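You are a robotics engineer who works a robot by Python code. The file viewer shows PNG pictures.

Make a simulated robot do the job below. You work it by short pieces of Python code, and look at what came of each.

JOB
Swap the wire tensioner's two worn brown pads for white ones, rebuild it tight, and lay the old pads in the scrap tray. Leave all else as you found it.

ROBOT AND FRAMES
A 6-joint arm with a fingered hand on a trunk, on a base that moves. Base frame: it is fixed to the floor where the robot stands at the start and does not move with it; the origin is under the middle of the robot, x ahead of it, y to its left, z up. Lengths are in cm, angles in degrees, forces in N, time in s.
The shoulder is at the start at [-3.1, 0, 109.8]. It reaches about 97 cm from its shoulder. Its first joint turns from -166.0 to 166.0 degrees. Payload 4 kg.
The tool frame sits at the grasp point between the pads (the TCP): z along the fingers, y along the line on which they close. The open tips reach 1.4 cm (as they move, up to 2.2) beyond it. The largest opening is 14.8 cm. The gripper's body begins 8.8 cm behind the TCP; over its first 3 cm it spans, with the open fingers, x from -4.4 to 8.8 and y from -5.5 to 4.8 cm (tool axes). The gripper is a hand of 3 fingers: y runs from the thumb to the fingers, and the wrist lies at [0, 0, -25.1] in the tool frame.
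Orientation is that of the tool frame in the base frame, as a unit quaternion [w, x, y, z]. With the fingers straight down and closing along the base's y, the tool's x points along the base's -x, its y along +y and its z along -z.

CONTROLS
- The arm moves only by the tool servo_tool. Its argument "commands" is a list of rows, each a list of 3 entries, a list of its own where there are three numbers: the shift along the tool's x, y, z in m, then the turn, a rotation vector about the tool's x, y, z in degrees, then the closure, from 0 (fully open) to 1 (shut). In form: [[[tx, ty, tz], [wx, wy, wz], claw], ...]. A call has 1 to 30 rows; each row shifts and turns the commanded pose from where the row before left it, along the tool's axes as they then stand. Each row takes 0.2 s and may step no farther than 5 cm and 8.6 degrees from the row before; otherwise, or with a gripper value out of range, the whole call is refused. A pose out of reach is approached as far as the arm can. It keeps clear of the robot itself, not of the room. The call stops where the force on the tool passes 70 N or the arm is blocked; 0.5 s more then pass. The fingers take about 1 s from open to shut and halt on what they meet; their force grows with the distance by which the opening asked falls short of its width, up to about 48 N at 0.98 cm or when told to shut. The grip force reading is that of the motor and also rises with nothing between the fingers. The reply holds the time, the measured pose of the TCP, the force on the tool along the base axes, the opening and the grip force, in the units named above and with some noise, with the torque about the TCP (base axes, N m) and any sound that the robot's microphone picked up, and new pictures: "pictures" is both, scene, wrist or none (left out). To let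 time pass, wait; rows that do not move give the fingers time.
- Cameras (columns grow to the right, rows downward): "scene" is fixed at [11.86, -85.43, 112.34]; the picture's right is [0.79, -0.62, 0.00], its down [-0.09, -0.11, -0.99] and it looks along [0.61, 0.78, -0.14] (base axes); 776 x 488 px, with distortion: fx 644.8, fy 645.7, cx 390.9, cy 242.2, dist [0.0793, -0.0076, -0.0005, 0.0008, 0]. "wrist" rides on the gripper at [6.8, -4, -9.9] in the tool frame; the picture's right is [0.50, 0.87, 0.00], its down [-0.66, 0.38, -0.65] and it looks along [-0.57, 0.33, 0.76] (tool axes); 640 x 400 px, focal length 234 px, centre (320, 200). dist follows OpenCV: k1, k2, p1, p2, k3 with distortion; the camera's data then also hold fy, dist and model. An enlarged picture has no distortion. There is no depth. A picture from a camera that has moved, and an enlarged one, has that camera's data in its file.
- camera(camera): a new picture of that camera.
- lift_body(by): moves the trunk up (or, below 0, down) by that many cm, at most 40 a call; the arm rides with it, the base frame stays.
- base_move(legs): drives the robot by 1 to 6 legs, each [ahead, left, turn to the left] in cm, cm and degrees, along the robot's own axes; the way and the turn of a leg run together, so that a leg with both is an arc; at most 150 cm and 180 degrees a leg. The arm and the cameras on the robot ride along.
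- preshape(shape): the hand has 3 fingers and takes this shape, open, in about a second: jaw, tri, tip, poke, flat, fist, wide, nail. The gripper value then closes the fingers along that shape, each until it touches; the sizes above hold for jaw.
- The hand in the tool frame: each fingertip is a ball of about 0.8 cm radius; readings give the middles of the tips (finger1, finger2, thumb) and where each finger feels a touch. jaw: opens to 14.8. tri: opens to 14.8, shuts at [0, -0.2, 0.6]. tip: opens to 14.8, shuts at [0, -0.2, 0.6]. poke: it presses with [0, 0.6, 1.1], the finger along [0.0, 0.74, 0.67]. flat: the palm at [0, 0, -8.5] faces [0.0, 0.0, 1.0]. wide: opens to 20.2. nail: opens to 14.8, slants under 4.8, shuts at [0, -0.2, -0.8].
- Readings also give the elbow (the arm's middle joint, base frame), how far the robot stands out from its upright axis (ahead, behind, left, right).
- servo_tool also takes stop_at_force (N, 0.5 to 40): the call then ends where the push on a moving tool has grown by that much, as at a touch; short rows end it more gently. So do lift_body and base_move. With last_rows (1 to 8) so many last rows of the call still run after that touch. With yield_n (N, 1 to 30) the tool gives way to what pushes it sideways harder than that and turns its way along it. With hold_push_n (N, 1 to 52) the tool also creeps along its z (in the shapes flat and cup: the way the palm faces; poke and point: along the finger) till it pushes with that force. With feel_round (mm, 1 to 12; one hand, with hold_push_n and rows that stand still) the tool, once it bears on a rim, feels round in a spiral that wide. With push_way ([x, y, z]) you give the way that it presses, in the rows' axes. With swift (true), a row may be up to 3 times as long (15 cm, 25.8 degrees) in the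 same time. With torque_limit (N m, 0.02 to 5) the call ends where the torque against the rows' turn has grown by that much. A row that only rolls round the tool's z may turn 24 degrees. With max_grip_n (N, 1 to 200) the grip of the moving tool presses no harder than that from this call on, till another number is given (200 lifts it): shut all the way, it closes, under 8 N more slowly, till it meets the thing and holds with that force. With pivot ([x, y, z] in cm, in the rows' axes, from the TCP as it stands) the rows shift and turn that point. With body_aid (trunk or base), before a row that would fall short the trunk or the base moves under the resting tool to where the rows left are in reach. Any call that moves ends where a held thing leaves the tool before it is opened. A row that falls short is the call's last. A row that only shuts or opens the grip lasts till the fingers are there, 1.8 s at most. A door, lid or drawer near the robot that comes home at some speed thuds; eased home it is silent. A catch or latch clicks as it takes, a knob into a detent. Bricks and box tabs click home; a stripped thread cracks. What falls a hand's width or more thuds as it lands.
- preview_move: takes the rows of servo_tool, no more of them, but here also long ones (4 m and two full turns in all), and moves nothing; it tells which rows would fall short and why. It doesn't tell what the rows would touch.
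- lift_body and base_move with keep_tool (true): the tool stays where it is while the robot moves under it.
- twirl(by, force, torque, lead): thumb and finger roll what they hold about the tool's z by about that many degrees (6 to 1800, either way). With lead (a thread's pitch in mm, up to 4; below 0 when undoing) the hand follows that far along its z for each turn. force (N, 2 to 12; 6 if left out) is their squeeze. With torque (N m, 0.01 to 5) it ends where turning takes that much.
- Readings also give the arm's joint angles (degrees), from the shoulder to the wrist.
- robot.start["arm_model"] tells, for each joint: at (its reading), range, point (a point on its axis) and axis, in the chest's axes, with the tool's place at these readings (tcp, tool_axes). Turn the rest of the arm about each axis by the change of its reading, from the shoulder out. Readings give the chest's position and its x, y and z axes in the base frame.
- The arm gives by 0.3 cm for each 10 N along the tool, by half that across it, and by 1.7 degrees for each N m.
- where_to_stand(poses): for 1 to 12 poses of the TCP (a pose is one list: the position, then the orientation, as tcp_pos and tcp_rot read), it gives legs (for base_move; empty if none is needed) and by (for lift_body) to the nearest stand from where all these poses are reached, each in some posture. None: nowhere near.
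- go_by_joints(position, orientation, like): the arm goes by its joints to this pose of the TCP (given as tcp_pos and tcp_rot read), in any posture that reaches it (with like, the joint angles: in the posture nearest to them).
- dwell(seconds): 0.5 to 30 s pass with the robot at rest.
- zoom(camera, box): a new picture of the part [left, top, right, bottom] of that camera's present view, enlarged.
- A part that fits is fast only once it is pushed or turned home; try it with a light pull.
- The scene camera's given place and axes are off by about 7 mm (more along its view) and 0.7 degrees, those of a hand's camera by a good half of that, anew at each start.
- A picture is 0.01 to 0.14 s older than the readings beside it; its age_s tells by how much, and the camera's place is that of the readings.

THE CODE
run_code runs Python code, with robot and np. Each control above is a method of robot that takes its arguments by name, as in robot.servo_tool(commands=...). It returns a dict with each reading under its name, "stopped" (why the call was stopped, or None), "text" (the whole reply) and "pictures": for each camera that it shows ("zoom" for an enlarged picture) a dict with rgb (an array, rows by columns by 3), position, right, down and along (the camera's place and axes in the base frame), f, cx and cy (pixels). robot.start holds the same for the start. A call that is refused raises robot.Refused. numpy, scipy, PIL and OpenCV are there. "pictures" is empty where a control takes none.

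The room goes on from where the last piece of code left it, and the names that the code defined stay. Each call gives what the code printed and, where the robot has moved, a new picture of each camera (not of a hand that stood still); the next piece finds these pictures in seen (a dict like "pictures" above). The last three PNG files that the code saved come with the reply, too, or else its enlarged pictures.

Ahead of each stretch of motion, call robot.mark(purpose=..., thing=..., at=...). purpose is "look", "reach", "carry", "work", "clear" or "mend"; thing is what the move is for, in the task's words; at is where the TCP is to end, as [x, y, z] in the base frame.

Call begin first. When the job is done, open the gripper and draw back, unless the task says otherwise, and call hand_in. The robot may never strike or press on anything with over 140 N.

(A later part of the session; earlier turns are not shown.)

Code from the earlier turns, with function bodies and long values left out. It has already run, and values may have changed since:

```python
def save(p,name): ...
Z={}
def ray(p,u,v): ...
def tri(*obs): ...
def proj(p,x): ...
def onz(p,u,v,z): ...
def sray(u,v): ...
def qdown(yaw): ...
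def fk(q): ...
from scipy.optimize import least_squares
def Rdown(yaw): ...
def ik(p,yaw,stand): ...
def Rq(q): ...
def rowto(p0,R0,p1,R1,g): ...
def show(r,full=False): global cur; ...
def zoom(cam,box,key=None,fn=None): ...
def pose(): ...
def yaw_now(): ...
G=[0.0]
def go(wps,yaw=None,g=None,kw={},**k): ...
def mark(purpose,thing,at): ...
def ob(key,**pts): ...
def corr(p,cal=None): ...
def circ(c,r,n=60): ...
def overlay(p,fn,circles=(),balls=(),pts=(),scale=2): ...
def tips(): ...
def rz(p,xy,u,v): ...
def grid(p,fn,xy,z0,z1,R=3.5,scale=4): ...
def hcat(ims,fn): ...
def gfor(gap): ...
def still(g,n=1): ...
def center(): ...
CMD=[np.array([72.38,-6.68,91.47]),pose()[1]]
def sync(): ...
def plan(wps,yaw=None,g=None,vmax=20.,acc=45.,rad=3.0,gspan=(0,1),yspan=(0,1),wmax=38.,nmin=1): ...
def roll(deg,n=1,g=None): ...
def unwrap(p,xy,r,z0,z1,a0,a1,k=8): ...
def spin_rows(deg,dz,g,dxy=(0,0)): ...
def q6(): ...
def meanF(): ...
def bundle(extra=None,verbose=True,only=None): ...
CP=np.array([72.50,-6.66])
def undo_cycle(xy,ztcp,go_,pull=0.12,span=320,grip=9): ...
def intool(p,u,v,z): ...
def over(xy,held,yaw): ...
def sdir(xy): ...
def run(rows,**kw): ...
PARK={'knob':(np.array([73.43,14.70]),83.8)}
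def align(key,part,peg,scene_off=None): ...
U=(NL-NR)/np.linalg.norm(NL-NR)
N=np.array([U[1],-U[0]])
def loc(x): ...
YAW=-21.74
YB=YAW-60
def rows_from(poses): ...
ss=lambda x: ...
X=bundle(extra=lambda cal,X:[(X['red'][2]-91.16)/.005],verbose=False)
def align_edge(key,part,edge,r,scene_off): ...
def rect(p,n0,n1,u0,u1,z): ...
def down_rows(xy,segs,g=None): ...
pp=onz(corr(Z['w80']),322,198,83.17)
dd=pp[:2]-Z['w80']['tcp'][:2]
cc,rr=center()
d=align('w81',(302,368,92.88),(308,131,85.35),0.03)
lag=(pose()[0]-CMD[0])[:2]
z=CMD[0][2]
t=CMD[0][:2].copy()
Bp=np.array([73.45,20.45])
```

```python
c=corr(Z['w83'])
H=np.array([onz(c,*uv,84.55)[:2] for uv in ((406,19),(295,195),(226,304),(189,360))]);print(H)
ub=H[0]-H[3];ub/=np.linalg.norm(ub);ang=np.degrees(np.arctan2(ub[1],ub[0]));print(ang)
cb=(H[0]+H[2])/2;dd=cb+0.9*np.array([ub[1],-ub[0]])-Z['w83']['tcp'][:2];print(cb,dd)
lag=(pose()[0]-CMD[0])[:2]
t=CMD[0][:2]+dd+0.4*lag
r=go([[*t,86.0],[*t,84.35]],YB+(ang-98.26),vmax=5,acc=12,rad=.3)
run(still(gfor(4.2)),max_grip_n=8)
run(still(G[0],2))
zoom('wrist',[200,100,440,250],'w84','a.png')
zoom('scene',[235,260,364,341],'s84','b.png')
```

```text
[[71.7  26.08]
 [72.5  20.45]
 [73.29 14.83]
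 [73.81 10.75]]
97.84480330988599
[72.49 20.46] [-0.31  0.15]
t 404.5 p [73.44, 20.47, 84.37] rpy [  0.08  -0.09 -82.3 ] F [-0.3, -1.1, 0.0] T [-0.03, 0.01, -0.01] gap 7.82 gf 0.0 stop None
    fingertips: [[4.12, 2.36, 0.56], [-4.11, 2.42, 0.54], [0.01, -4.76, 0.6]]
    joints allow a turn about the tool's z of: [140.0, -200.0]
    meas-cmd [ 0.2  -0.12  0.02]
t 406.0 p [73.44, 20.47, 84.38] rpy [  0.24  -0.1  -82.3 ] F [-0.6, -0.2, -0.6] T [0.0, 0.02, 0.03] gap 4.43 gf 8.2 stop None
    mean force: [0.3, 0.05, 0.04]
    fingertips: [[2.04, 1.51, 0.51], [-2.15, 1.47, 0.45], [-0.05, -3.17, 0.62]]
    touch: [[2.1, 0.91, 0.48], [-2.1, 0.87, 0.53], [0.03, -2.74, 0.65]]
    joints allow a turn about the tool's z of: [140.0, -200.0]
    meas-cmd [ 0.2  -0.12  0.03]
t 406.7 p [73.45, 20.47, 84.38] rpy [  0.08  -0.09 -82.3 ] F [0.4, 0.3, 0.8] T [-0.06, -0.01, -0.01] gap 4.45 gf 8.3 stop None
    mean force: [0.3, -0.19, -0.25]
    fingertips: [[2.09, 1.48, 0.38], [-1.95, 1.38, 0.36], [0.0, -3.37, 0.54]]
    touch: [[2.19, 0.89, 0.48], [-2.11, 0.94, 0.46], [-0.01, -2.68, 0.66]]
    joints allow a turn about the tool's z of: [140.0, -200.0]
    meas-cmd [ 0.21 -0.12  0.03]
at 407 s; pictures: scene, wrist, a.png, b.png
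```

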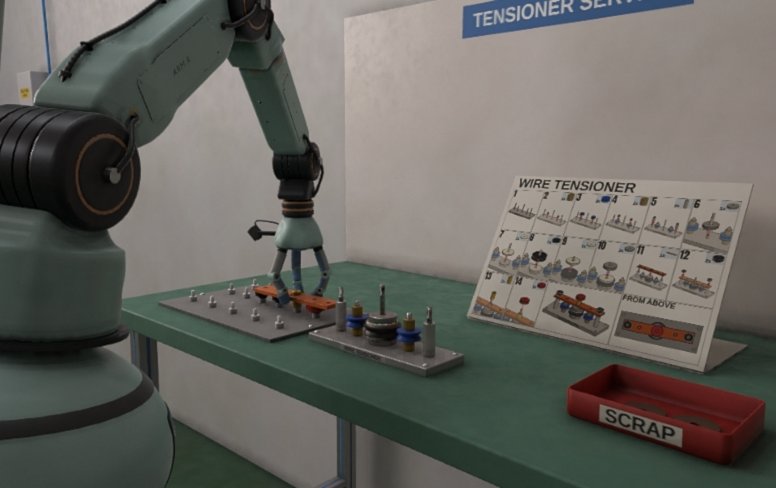

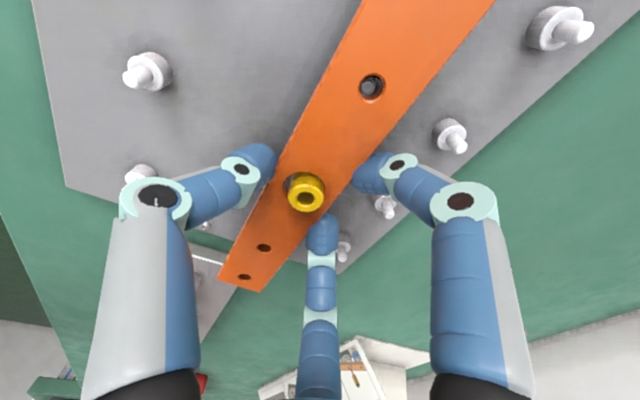

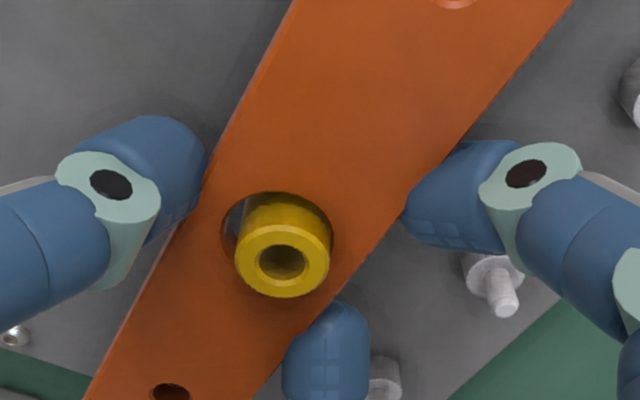

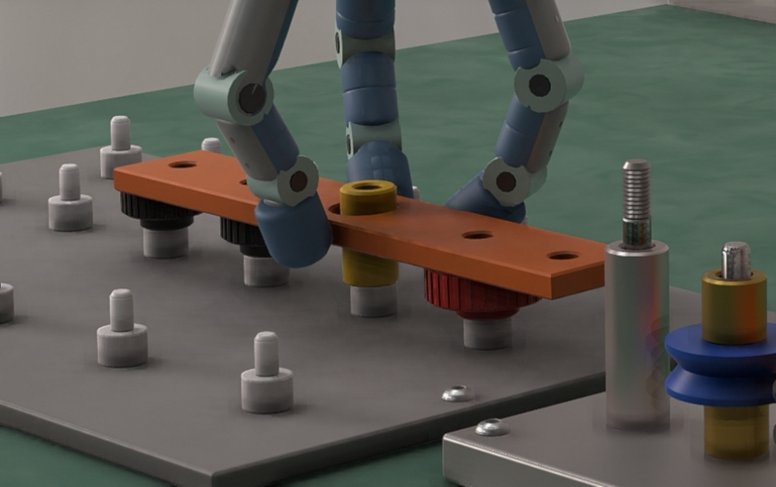

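```python
xy=CMD[0][:2]+0.14*N
BT=CP+0.97*N
mark('carry','orange bridge',[*BT,87.5])
go([[*xy,84.55],[*xy,86.6]],None,vmax=3,acc=10,rad=.2)
zoom('scene',[235,255,364,336],'s85','b.png')
zoom('wrist',[200,0,520,300],'w85','a.png')
```

```text
t 408.4 p [73.35, 20.65, 86.54] rpy [  0.24  -0.1  -82.3 ] F [-0.5, 0.6, -1.8] T [0.0, 0.01, -0.03] gap 4.41 gf 7.0 stop None
    fingertips: [[1.99, 1.51, 0.39], [-1.89, 1.45, 0.41], [-0.03, -3.2, 0.5]]
    touch: [[2.02, 0.86, 0.38], [-1.92, 0.94, 0.38], [0.04, -2.69, 0.54]]
    joints allow a turn about the tool's z of: [140.0, -200.0]
    meas-cmd [-0.02  0.04 -0.06]
at 408 s; pictures: scene, wrist, b.png, a.png
```

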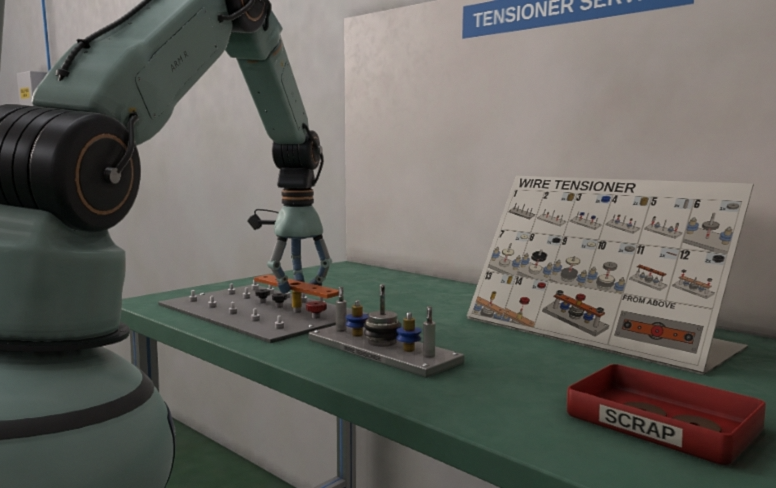

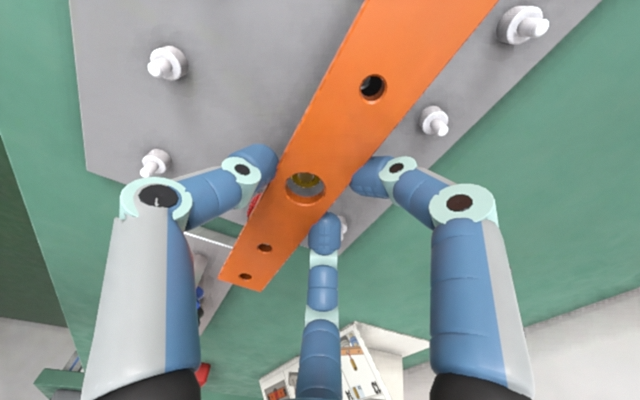

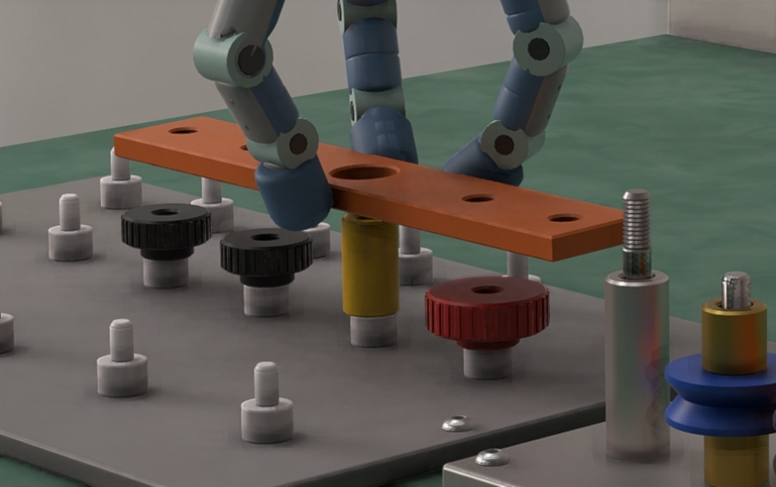

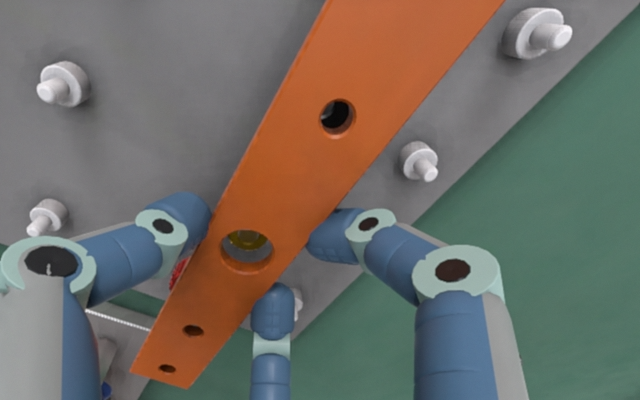

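```python
c=corr(Z['w85'])
H=np.array([onz(c,*uv,86.75)[:2] for uv in ((337,117),(247,251),(193,330),(167,368))]);print(H)
ub=H[0]-H[3];ang=np.degrees(np.arctan2(ub[1],ub[0]));print(ang)
held=intool(Z['w85'],247,251,86.75);print(held)
YB2=YB-0.42
t=over(CP,held,YB)+[0.08,0]
go([[*xy,93.5],[*t,93.5],[*t,90.35]],YB,rad=[3.5,1.2],vmax=15,acc=28)
zoom('wrist',[200,0,520,300],'w86','a.png')
zoom('scene',[320,260,449,341],'s86','b.png')
```

```text
[[71.57 26.28]
 [72.35 20.75]
 [73.11 15.11]
 [73.64 11.16]]
97.79654002323755
[ 0.23 -0.98 -0.21]
t 411.9 p [73.63, -7.03, 90.32] rpy [  0.08  -0.09 -82.3 ] F [-0.2, 0.6, -1.3] T [-0.02, -0.03, -0.03] gap 4.25 gf 4.3 stop None
    fingertips: [[1.94, 1.5, 0.4], [-1.8, 1.44, 0.37], [-0.03, -3.2, 0.5]]
    touch: [[1.91, 0.9, 0.39], [-1.75, 0.87, 0.39], [0.01, -2.65, 0.61]]
    joints allow a turn about the tool's z of: [170.0, -170.0]
    meas-cmd [ 0.05 -0.28 -0.03]
at 412 s; pictures: scene, wrist, a.png, b.png
```

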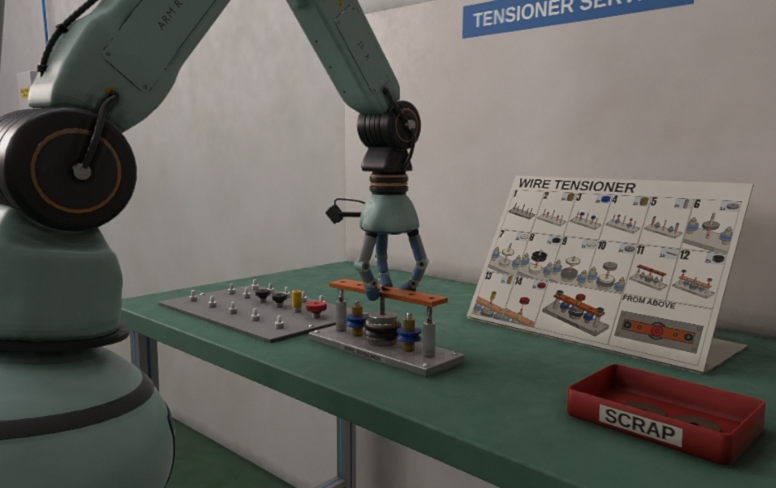

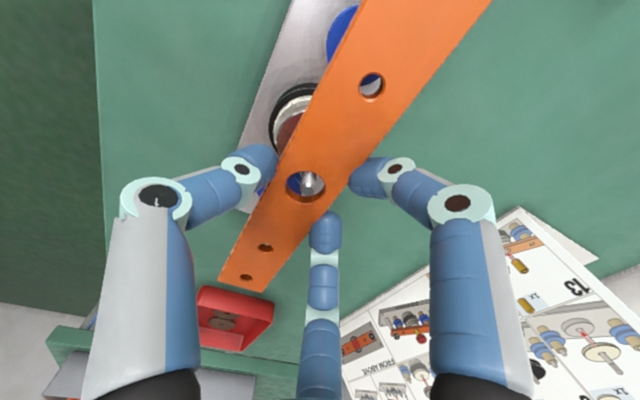

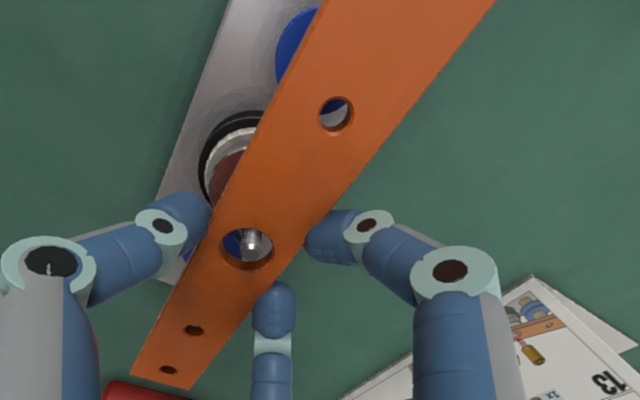

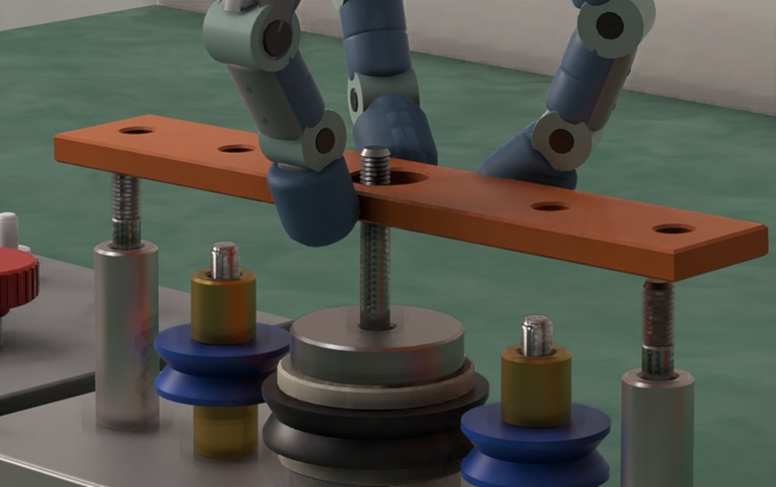

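```python
zoom('wrist',[225,150,385,300],'w86b','a.png')
zoom('wrist',[320,50,420,120],'w86c','b.png')
def barfit(sk,sobs,wobs,postobs):
    """sobs: {s:(u,v)} in the scene zoom; wobs: list of (key,s,u,v); postobs: (key,u,v) of the center post's top"""
    pk,pu,pv=postobs
    sh=X['red']-onz(corr(Z[pk]),pu,pv,X['red'][2]);print('wrist shift',sh)
    def pt(x,s): 
        a=np.radians(98.16+x[3]);return np.array([x[0]+s*np.cos(a),x[1]+s*np.sin(a),x[2]+s*np.tan(np.radians(x[4]))])
    def f(x):
        res=[]
        for s,uv in sobs.items(): res+=list(proj(corr(Z[sk]),pt(x,s))-uv)
        for k,s,u,v in wobs:
            c=corr(Z[k]);c['position']=c['position']+sh;res+=list((proj(c,pt(x,s))-[u,v])*1000/c['f']/3)
        return res
    s=least_squares(f,[*CP,90.5,0,0]);x=s.x;print('fit',x,np.round(s.fun,1))
    for n,ss_ in (('nutL',9.71),('red',0),('nutR',-9.71)): print(n,loc(pt(x,ss_))-loc(X[n]),pt(x,ss_)[2])
    return x
print(np.degrees(np.arctan2(*(X['nutL']-X['nutR'])[1::-1])),np.linalg.norm(X['nutL']-X['nutR']),np.linalg.norm(X['pinL']-X['pinR']))
for n,uv in (('nutL',(125,173)),('red',(375,150)),('nutR',(659,283))): print(n,proj(corr(Z['s86']),X[n]),uv)
x=barfit('s86',{9.71:(136,130),5.7:(235,149),-5.7:(550,206),-9.71:(674,229)},[('w86',5.7,336,115),('w86',0,247,248),('w86',-5.7,193,331),('w86',-9.71,168,370)],('w86',252,245))
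```

```text
98.16548762843442 19.42867598889845 11.393678195103403
nutL [126.03 162.59] (125, 173)
red [374.83 148.24] (375, 150)
nutR [657.44 282.69] (659, 283)
wrist shift [ 0.26 -0.39  0.  ]
fit [72.56 -7.26 90.54 -0.01 -1.24] [ 3.8 -1.3  4.6 -1.9  3.6 -0.9  2.3 -1.2 -1.2 -9.8 -2.4 -2.2 -1.3 -2.9 -2.2 -1.7]
nutL [-0.02 -0.61] 90.33027651396478
red [-0.03 -0.6 ] 90.54107869928434
nutR [-0.03 -0.6 ] 90.7518808846039
at 412 s; pictures: a.png, b.png
```

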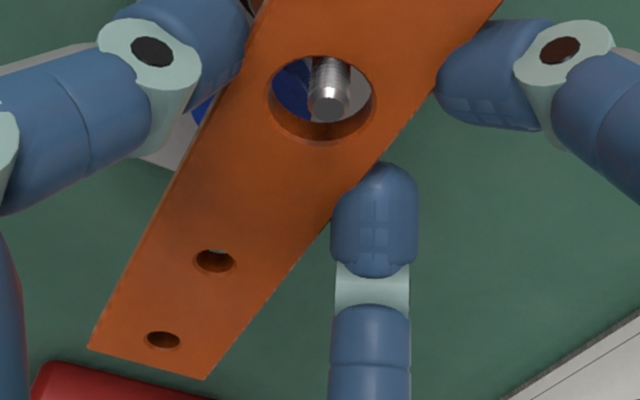

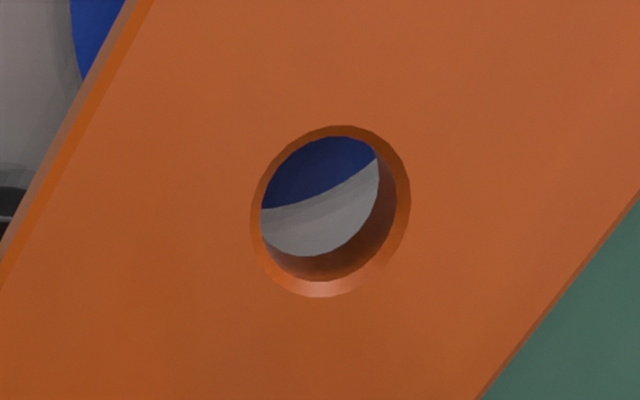

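```python
x=barfit('s86',{9.71:(136,130),5.7:(235,149),-5.7:(550,206),-9.71:(674,229)},[('w86c',5.7,330,211),('w86b',0,321,101),('w86b',-5.7,215,261),('w86b',-9.71,163,340)],('w86b',328,108))
zoom('scene',[325,275,445,315],'s86z','b.png')
overlay(Z['w86b'],'a.png',pts=[X['red']],circles=[(X['red'],.29)])
print(Z['w86b']['position'],Z['w86']['position'],cur['tcp_pos'])
```

```text
wrist shift [ 0.06 -0.02  0.  ]
fit [72.58 -7.07 90.47  0.18 -1.25] [ 0.1  0.2  0.9 -0.5  0.1  0.3 -1.2 -0.1 -0.8 -0.4 -0.2  0.2  0.6  0.4  1.   0.2]
nutL [-0.   -0.43] 90.25791748063585
red [ 0.02 -0.43] 90.4691756114678
nutR [ 0.05 -0.42] 90.68043374229975
[ 68.61  -0.75 100.23] [ 68.61  -0.75 100.23] [73.63, -7.03, 90.32]
at 412 s; pictures: b.png, a.png
```

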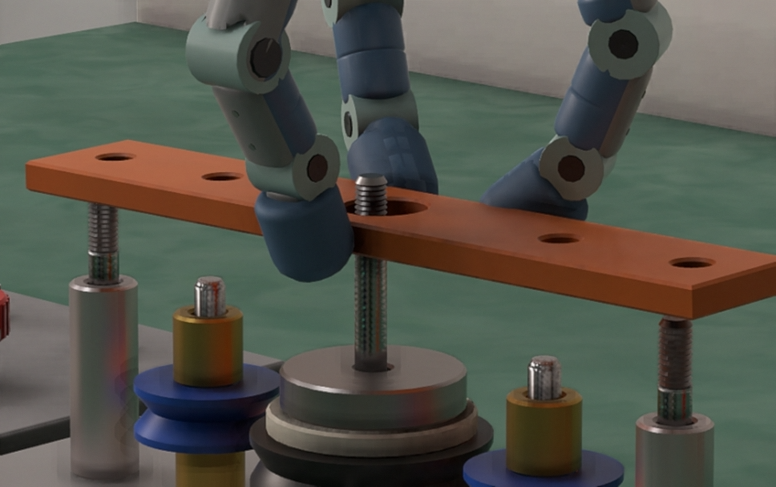

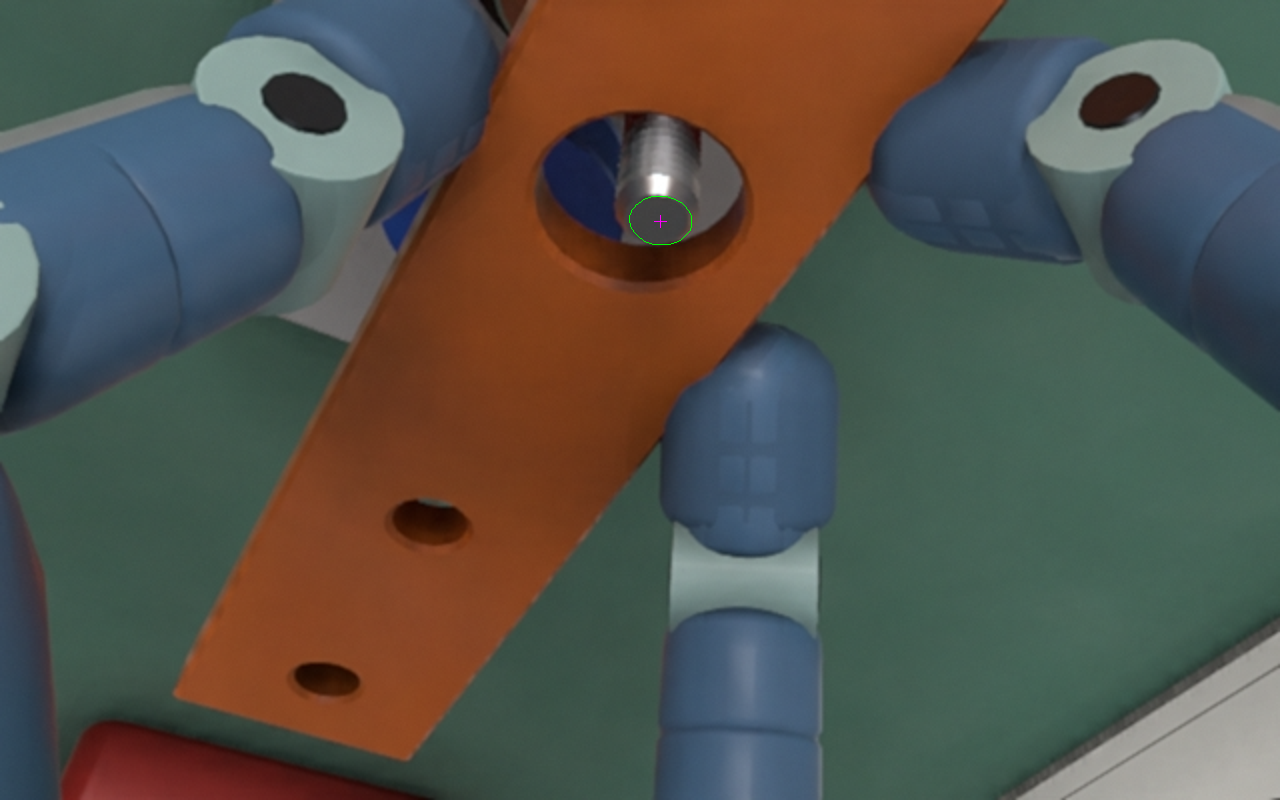

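```python
t=CMD[0][:2]+0.32*U
run(rows_from([([*(CMD[0][:2]+0.16*U),CMD[0][2]-.03],YB,gfor(3.85)),([*t,CMD[0][2]-.08],YB,gfor(3.85))]),max_grip_n=8)
zoom('wrist',[225,150,385,300],'w87b','a.png')
zoom('wrist',[320,50,420,120],'w87c','b.png')
zoom('scene',[320,260,449,341],'s87','c.png')
```

```text
t 412.6 p [73.48, -6.52, 90.23] rpy [  0.23  -0.26 -82.3 ] F [-0.2, -0.3, -2.2] T [0.01, 0.02, 0.04] gap 4.25 gf 7.8 stop None
    fingertips: [[1.94, 1.5, 0.4], [-1.8, 1.44, 0.37], [-0.03, -3.2, 0.5]]
    touch: [[1.88, 0.99, 0.36], [-1.8, 0.9, 0.41], [0.08, -2.74, 0.62]]
    joints allow a turn about the tool's z of: [170.0, -170.0]
    meas-cmd [-0.05 -0.09 -0.04]
at 413 s; pictures: scene, wrist, a.png, b.png, c.png
```

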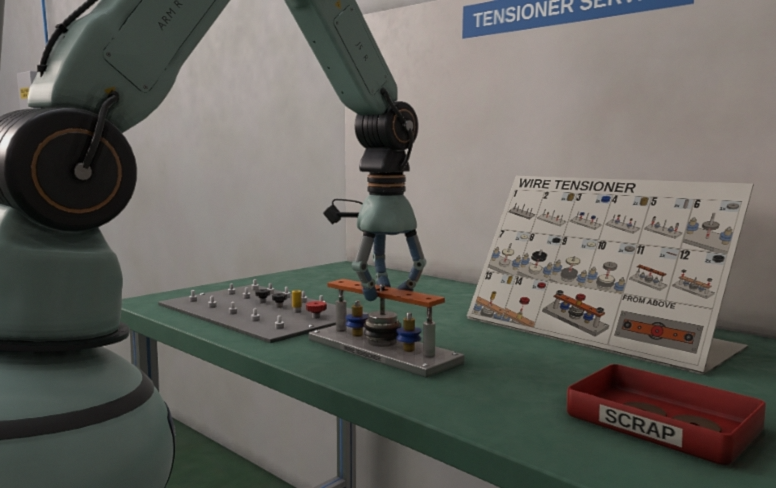

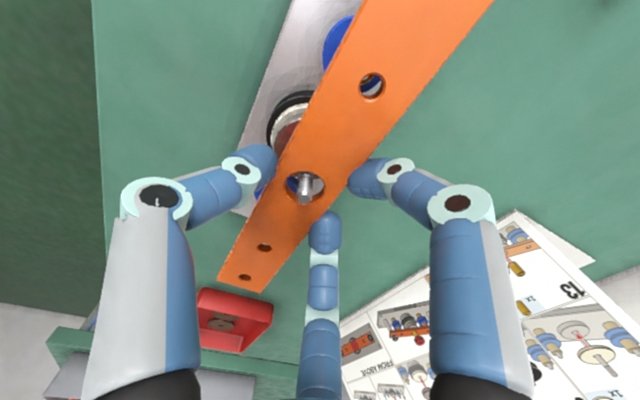

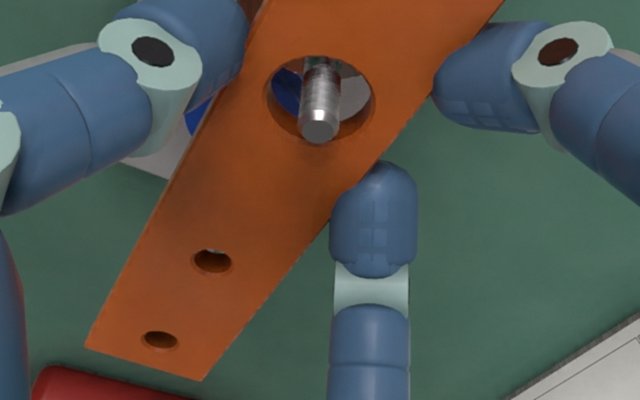

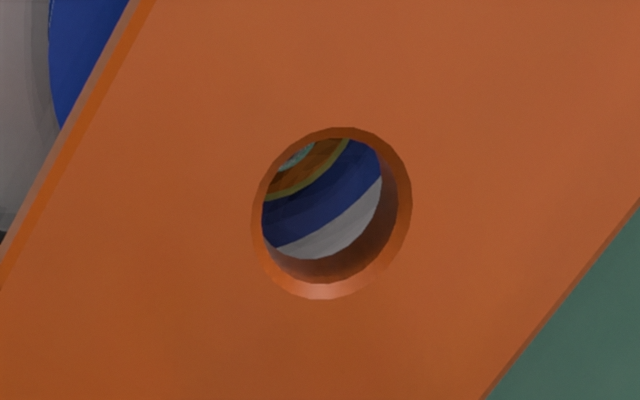

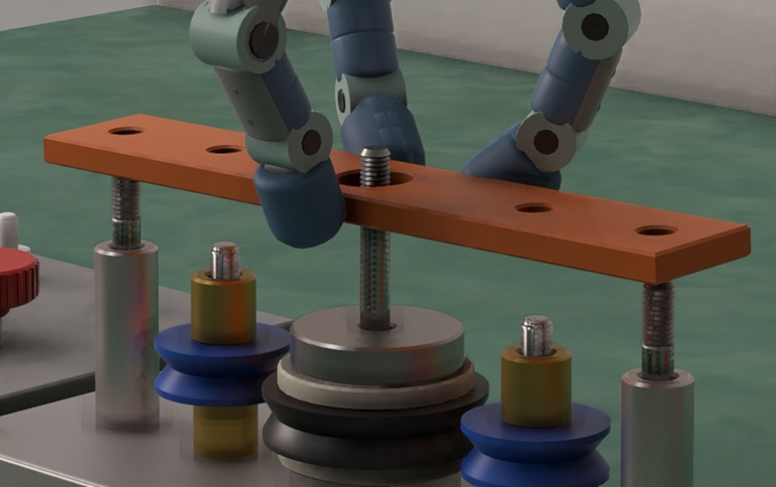

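```python
x=barfit('s87',{9.71:(125,131),5.7:(223,149),-5.7:(534,207),-9.71:(656,231)},[('w87c',5.7,332,213),('w87b',0,319,101),('w87b',-5.7,212,261),('w87b',-9.71,159,340)],('w87b',319,131))
e=x[:2]-CP
if np.linalg.norm(e)<0.12 and abs(x[3])<0.5:
    t=CMD[0][:2]-0.7*e;z=CMD[0][2]
    r=run(down_rows(t,[(z-1.35,0.8)]),stop_at_force=3)
    zoom('scene',[320,260,449,341],'s88','c.png')
```

```text
wrist shift [0.02 0.03 0.  ]
fit [72.44 -6.63 90.38 -0.26 -1.24] [-0.2 -0.1  0.2  0.4 -0.8  0.7 -1.7 -0.5 -1.1  1.3  0.3  1.1  1.1  0.6  1.8  0.1]
nutL [-0.01  0.03] 90.16839347106344
red [-0.06  0.04] 90.37800765031041
nutR [-0.1   0.04] 90.58762182955738
t 414.7 p [73.56, -6.58, 88.9] rpy [  0.08  -0.09 -82.3 ] F [0.3, -0.6, -1.6] T [0.01, 0.0, 0.02] gap 4.29 gf 7.9 stop None
    fingertips: [[1.94, 1.5, 0.4], [-1.8, 1.44, 0.37], [-0.03, -3.2, 0.5]]
    touch: [[1.95, 0.86, 0.41], [-1.74, 0.88, 0.42], [-0.03, -2.7, 0.69]]
    joints allow a turn about the tool's z of: [170.0, -170.0]
    meas-cmd [-0.01 -0.13 -0.02]
at 415 s; pictures: scene, wrist, c.png
```

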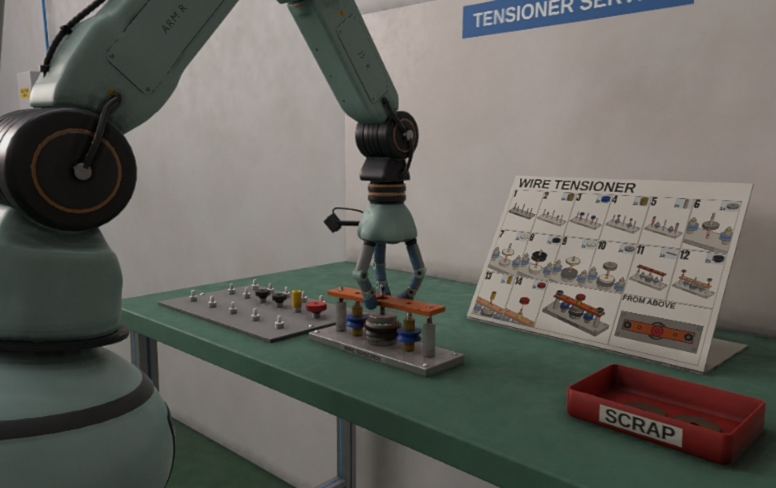

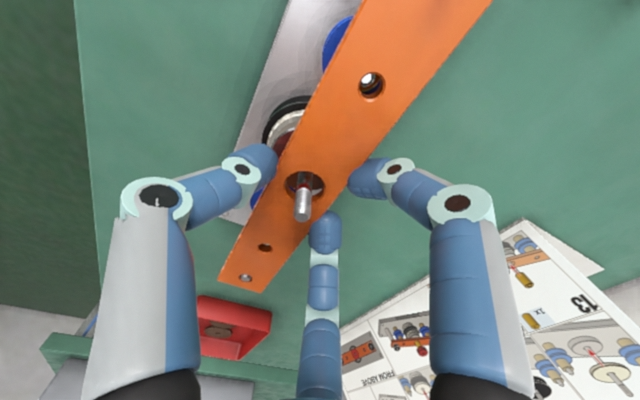

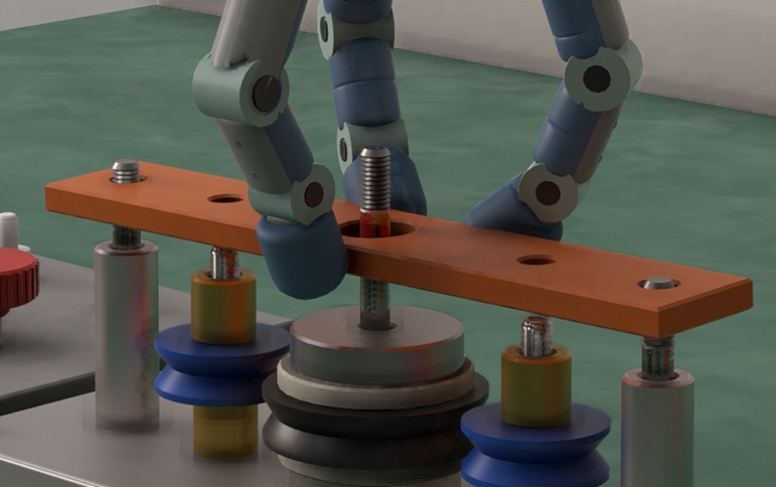

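```python
z=CMD[0][2]
r=run(down_rows(CMD[0][:2]+[-0.02,0.02],[(z-1.6,0.8)]),stop_at_force=4)
zoom('scene',[320,275,449,356],'s89','c.png')
```

```text
t 417.3 p [73.57, -6.65, 87.53] rpy [  0.08  -0.09 -82.3 ] F [0.0, 0.1, 0.7] T [0.09, 0.04, 0.04] gap 4.37 gf 8.4 stop stopped in row 10: the force on the tool changed by as much as was asked; the commanded pose now lies on the row's line, as far along as the tool got
    fingertips: [[1.77, 1.5, 0.32], [-1.8, 1.44, 0.37], [-0.03, -3.2, 0.5]]
    touch: [[1.78, 0.88, 0.41], [-1.76, 0.98, 0.43], [0.07, -2.7, 0.59]]
    joints allow a turn about the tool's z of: [170.0, -170.0]
    stopped in row 10: the force on the tool changed by as much as was asked; the commanded pose now lies on the row's line, as far along as the tool got
    meas-cmd [ 0.02 -0.22  0.  ]
at 417 s; pictures: scene, wrist, c.png
```

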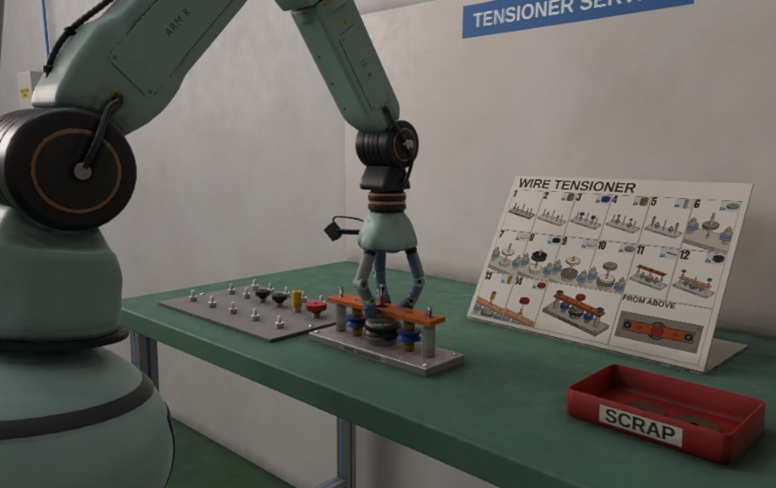

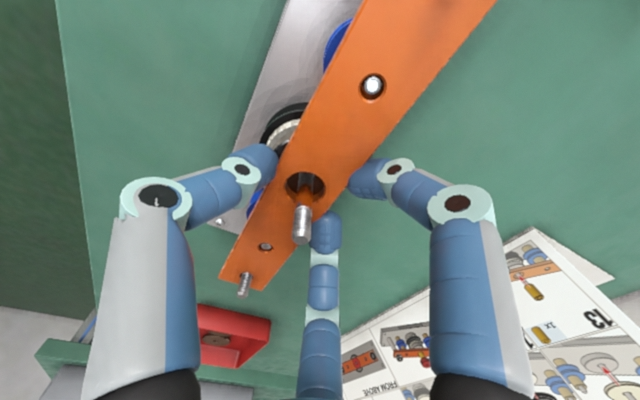

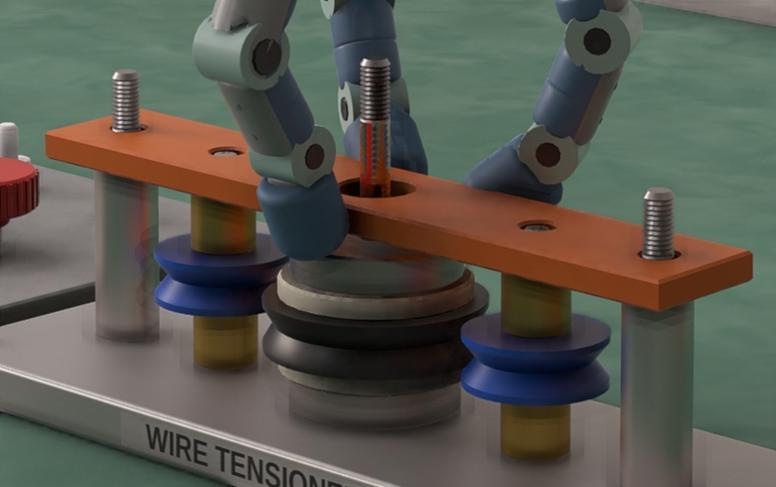

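```python
mark('clear','orange bridge',[*CMD[0][:2],93])
show(robot.preshape(shape='tip'));G[0]=0.0
CMD[0]=CMD[0]+[0,-0.1,0]
t=CMD[0][:2].copy()
Np=PARK['nutR'][0]+[-0.1,0]
mark('reach','right black nut',[*Np,83.4])
go([[*t,94.4],[*Np,93.2],[*Np,85.6]],YAW,gfor(4.1),rad=[1.6,5],gspan=(.15,.7),yspan=(.15,.9),acc=35)
zoom('wrist',[240,110,410,216],'w90','a.png')
zoom('scene',[320,275,449,356],'s90','c.png')
```

```text
t 418.2 p [73.58, -6.66, 87.5] rpy [  0.08  -0.09 -82.3 ] F [0.8, -0.1, -0.2] T [0.02, -0.01, -0.01] gap 13.87 gf 0.0 stop None
    fingertips: [[6.87, 3.98, 0.74], [-6.91, 3.92, 0.74], [0.05, -8.04, 0.71]]
t 422.1 p [71.0, 31.28, 85.58] rpy [  0.02  -0.11 -21.9 ] F [0.0, 0.5, 0.4] T [-0.04, 0.01, 0.0] gap 3.94 gf 0.0 stop None
    fingertips: [[2.35, 1.4, 0.59], [-2.5, 1.36, 0.67], [0.02, -2.81, 0.61]]
    joints allow a turn about the tool's z of: [190.0, -150.0]
    meas-cmd [ 0.   -0.06 -0.02]
at 422 s; pictures: scene, wrist, a.png, c.png
```

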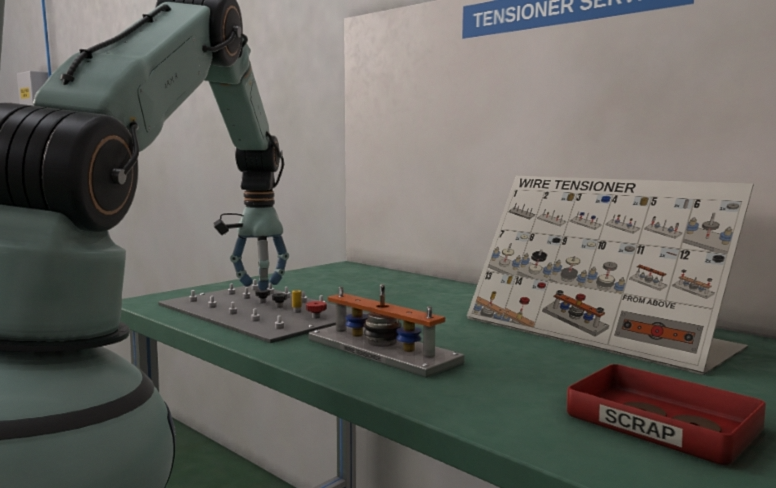

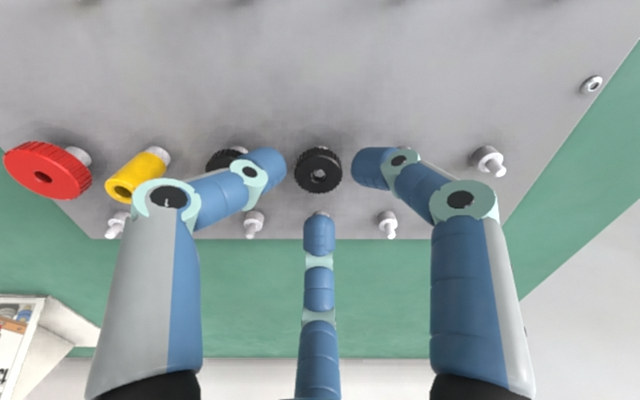

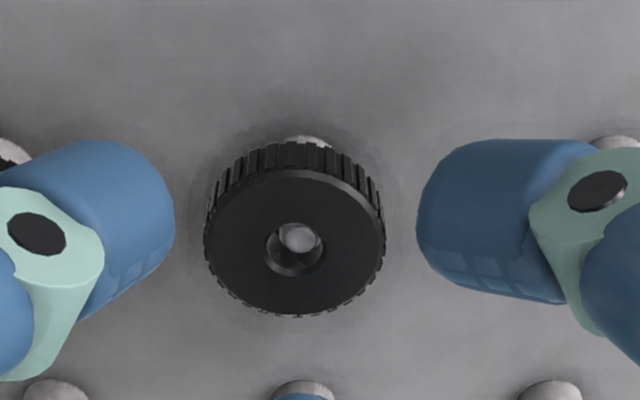

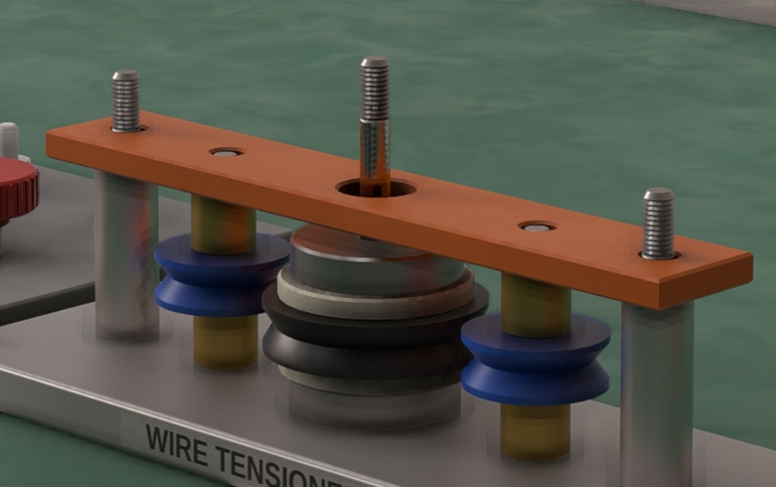

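```python
pp=onz(corr(Z['w90']),294,250,83.57);dd=pp[:2]-Z['w90']['tcp'][:2];print(pp,dd)
t=CMD[0][:2]+dd
r=go([[*t,85.0],[*t,83.35]],None,vmax=5,acc=12,rad=.3)
run(still(1.0)+still(1.0),max_grip_n=9)
cc,rr=center();print(cc,rr)
NR=X['nutR'][:2].copy();NL=X['nutL'][:2].copy()
if 1.75<rr<2.2 and cur['grasp_force']>5:
    held=Rq(cur['tcp_rot']).inv().apply(cc-pose()[0]);print(held)
    xy=CMD[0][:2].copy()
    t=over(NR,held*0.5,62)
    mark('carry','right black nut',[*t,89.5])
    go([[*xy,94.0],[*t,94.2],[*t,91.2]],62,rad=[5,2.5],yspan=(.08,.92),wmax=41,vmax=19,acc=30)
    zoom('wrist',[240,100,410,206],'w91','a.png')
    zoom('scene',[365,255,494,336],'s91')
    hcat([grid(Z['s91'],None,NR,86.5,93.5,R=4)],'c.png')
    print(q6())
```

```text
[71.26 31.3  83.57] [0.26 0.02]
t 423.4 p [71.43, 31.35, 83.32] rpy [  0.16  -0.2  -21.9 ] F [-0.1, -0.5, 0.3] T [0.02, 0.03, -0.03] gap 3.93 gf 0.1 stop None
    fingertips: [[2.35, 1.4, 0.59], [-2.5, 1.36, 0.67], [0.02, -2.81, 0.61]]
    joints allow a turn about the tool's z of: [190.0, -150.0]
    meas-cmd [ 0.17 -0.01 -0.03]
t 424.7 p [71.41, 31.31, 83.33] rpy [  0.16  -0.2  -21.9 ] F [-0.7, -0.4, 0.0] T [0.0, 0.03, 0.05] gap 2.1 gf 5.6 stop None
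    mean force: [-0.27, -0.36, 0.38]
    fingertips: [[1.88, 1.28, 0.66], [-1.55, 0.97, 0.56], [0.0, -1.89, 0.59]]
    touch: [[1.49, 0.83, 0.62], [-1.03, 0.59, 0.57], [0.09, -1.33, 0.54]]
    joints allow a turn about the tool's z of: [190.0, -150.0]
    meas-cmd [ 0.15 -0.05 -0.02]
[71.21 31.5  82.73] 2.0062004114244627
[0.26 0.1  0.6 ]
t 429.0 p [73.92, -16.12, 91.25] rpy [ 0.14 -0.22 61.85] F [0.0, 0.9, -0.6] T [0.0, -0.01, 0.04] gap 2.11 gf 8.4 stop None
    fingertips: [[1.9, 1.12, 0.58], [-1.36, 0.77, 0.52], [0.0, -1.89, 0.59]]
    touch: [[1.48, 0.68, 0.57], [-0.98, 0.57, 0.61], [0.03, -1.39, 0.51]]
    joints allow a turn about the tool's z of: [330.0, -10.0]
    meas-cmd [-0.06  0.06  0.05]
-158.8
at 429 s; pictures: scene, wrist, a.png, c.png
```

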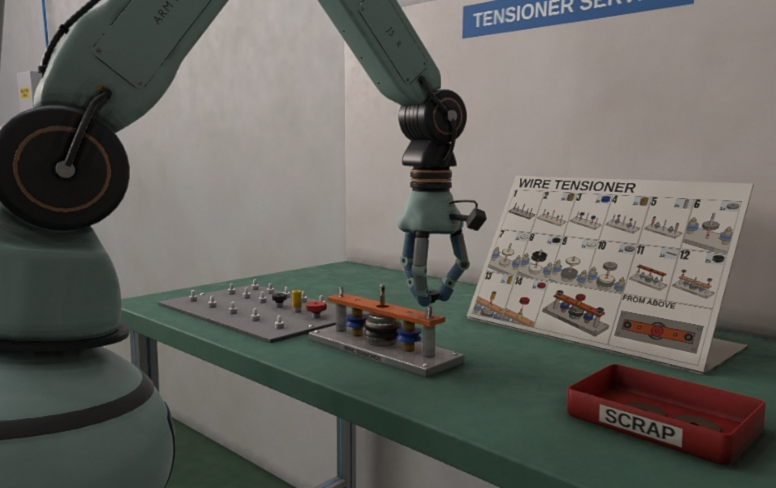

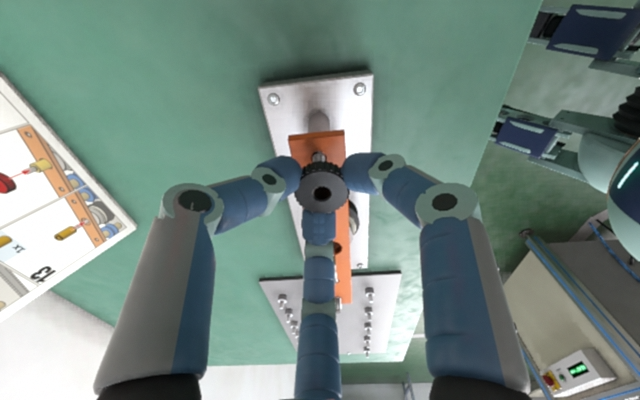

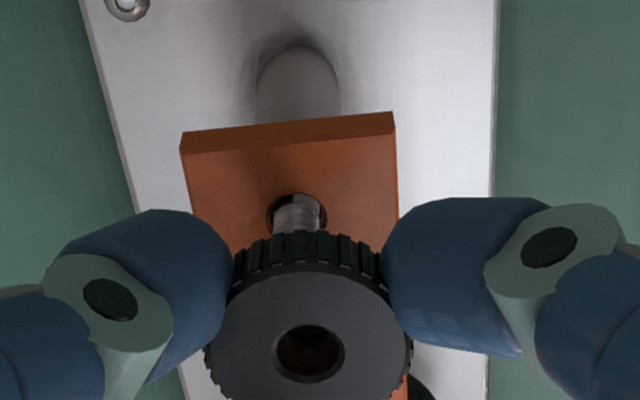

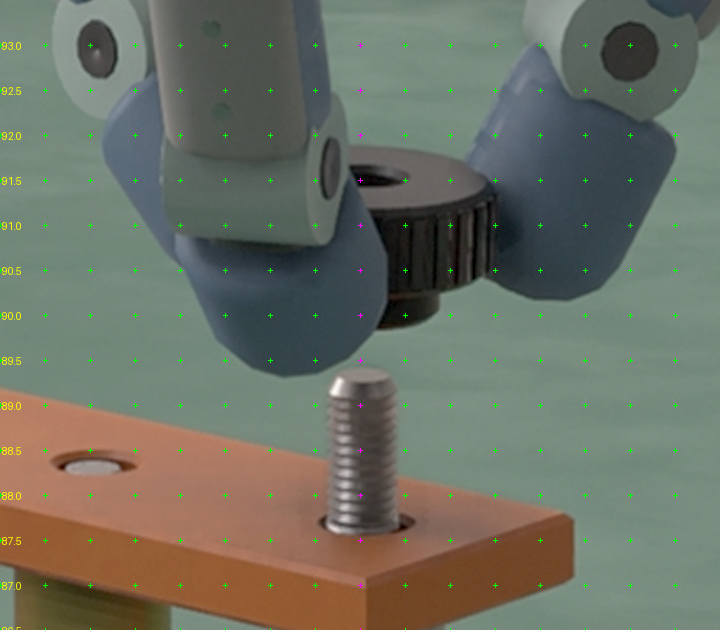

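```python
print(CMD[0], pose()[0], G, q6())
d=align('w91',(308,354,91.5),(296,217,87.7),-0.03)
print(d)
zoom('scene',[365,255,494,336],'s96','s96.png')
zoom('wrist',[240,100,410,206],'w96','w96.png')
```

```text
[ 73.98 -16.18  91.2 ] [ 73.92 -16.12  91.25] [1.0] -158.8
part [ 73.75 -16.21] peg [ 73.96 -16.21] offset [-0.21  0.01] scene-right -0.16
fused [-0.2  -0.14]
[-0.2  -0.14]
at 429 s; pictures: s96.png, w96.png
```

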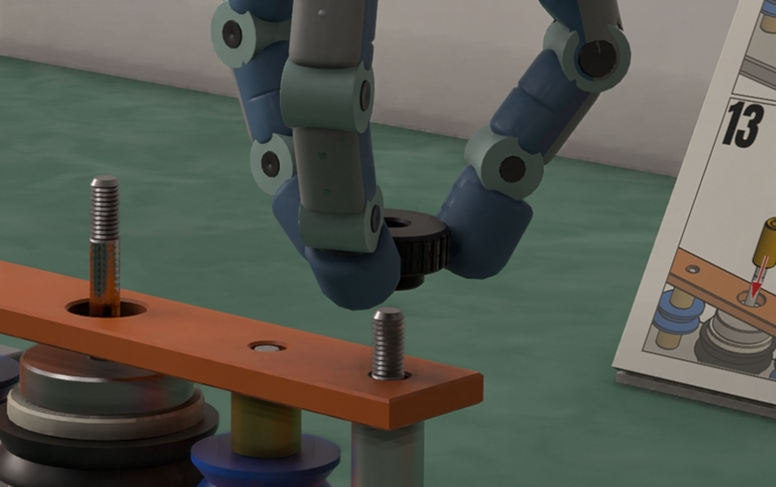

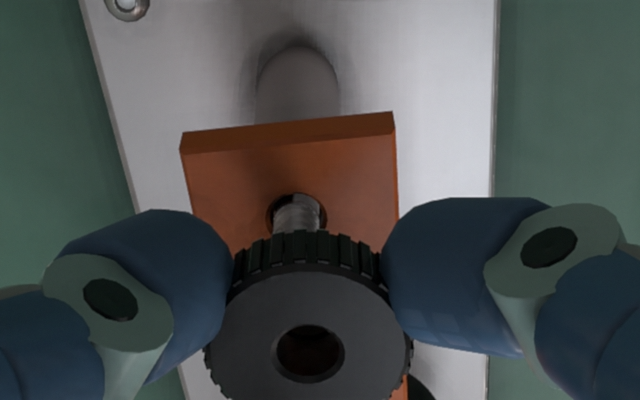

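```python
from PIL import Image
im=Image.fromarray(Z['s96']['rgb']).crop((320,180,480,400)).resize((800,1100),Image.LANCZOS)
import numpy as np
a=np.array(im).astype(float);a=(255*(a/255)**0.6).astype(np.uint8)
Image.fromarray(a).save('c.png')
print({k:np.round(v,2) for k,v in X.items()})
```

```text
{'bscr': array([69.55, 10.12, 81.33]), 'nutL': array([71.12,  2.96, 89.27]), 'nutR': array([ 73.88, -16.27,  89.26]), 'p3': array([62.54, 26.9 , 83.33]), 'p4': array([61.51, 34.05, 83.32]), 'p5': array([60.49, 41.13, 83.32]), 'pad1': array([64.61, 12.6 , 83.31]), 'pad2': array([63.54, 19.71, 83.33]), 'pinL': array([71.67, -1.02, 87.67]), 'pinR': array([ 73.32, -12.29,  87.7 ]), 'q1': array([73.45, 14.69, 83.33]), 'q2': array([72.63, 20.25, 83.32]), 'q3': array([71.82, 25.8 , 83.33]), 'q4': array([71.02, 31.31, 83.33]), 'q5': array([70.21, 36.88, 83.32]), 'q6': array([69.45, 42.47, 83.32]), 'r1': array([79.36, 15.53, 83.33]), 'r2': array([78.55, 21.09, 83.32]), 'r3': array([77.71, 26.58, 83.33]), 'r4': array([76.91, 32.1 , 83.32]), 'r5': array([76.17, 37.7 , 83.32]), 'r6': array([75.35, 43.33, 83.32]), 'red': array([72.5 , -6.66, 91.16]), 'scrBR': array([ 77.58, -18.05,  81.93]), 'scrFL': array([67.4 ,  4.75, 81.92]), 'scrFR': array([ 70.86, -19.05,  81.93])}
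at 429 s; pictures: c.png
```

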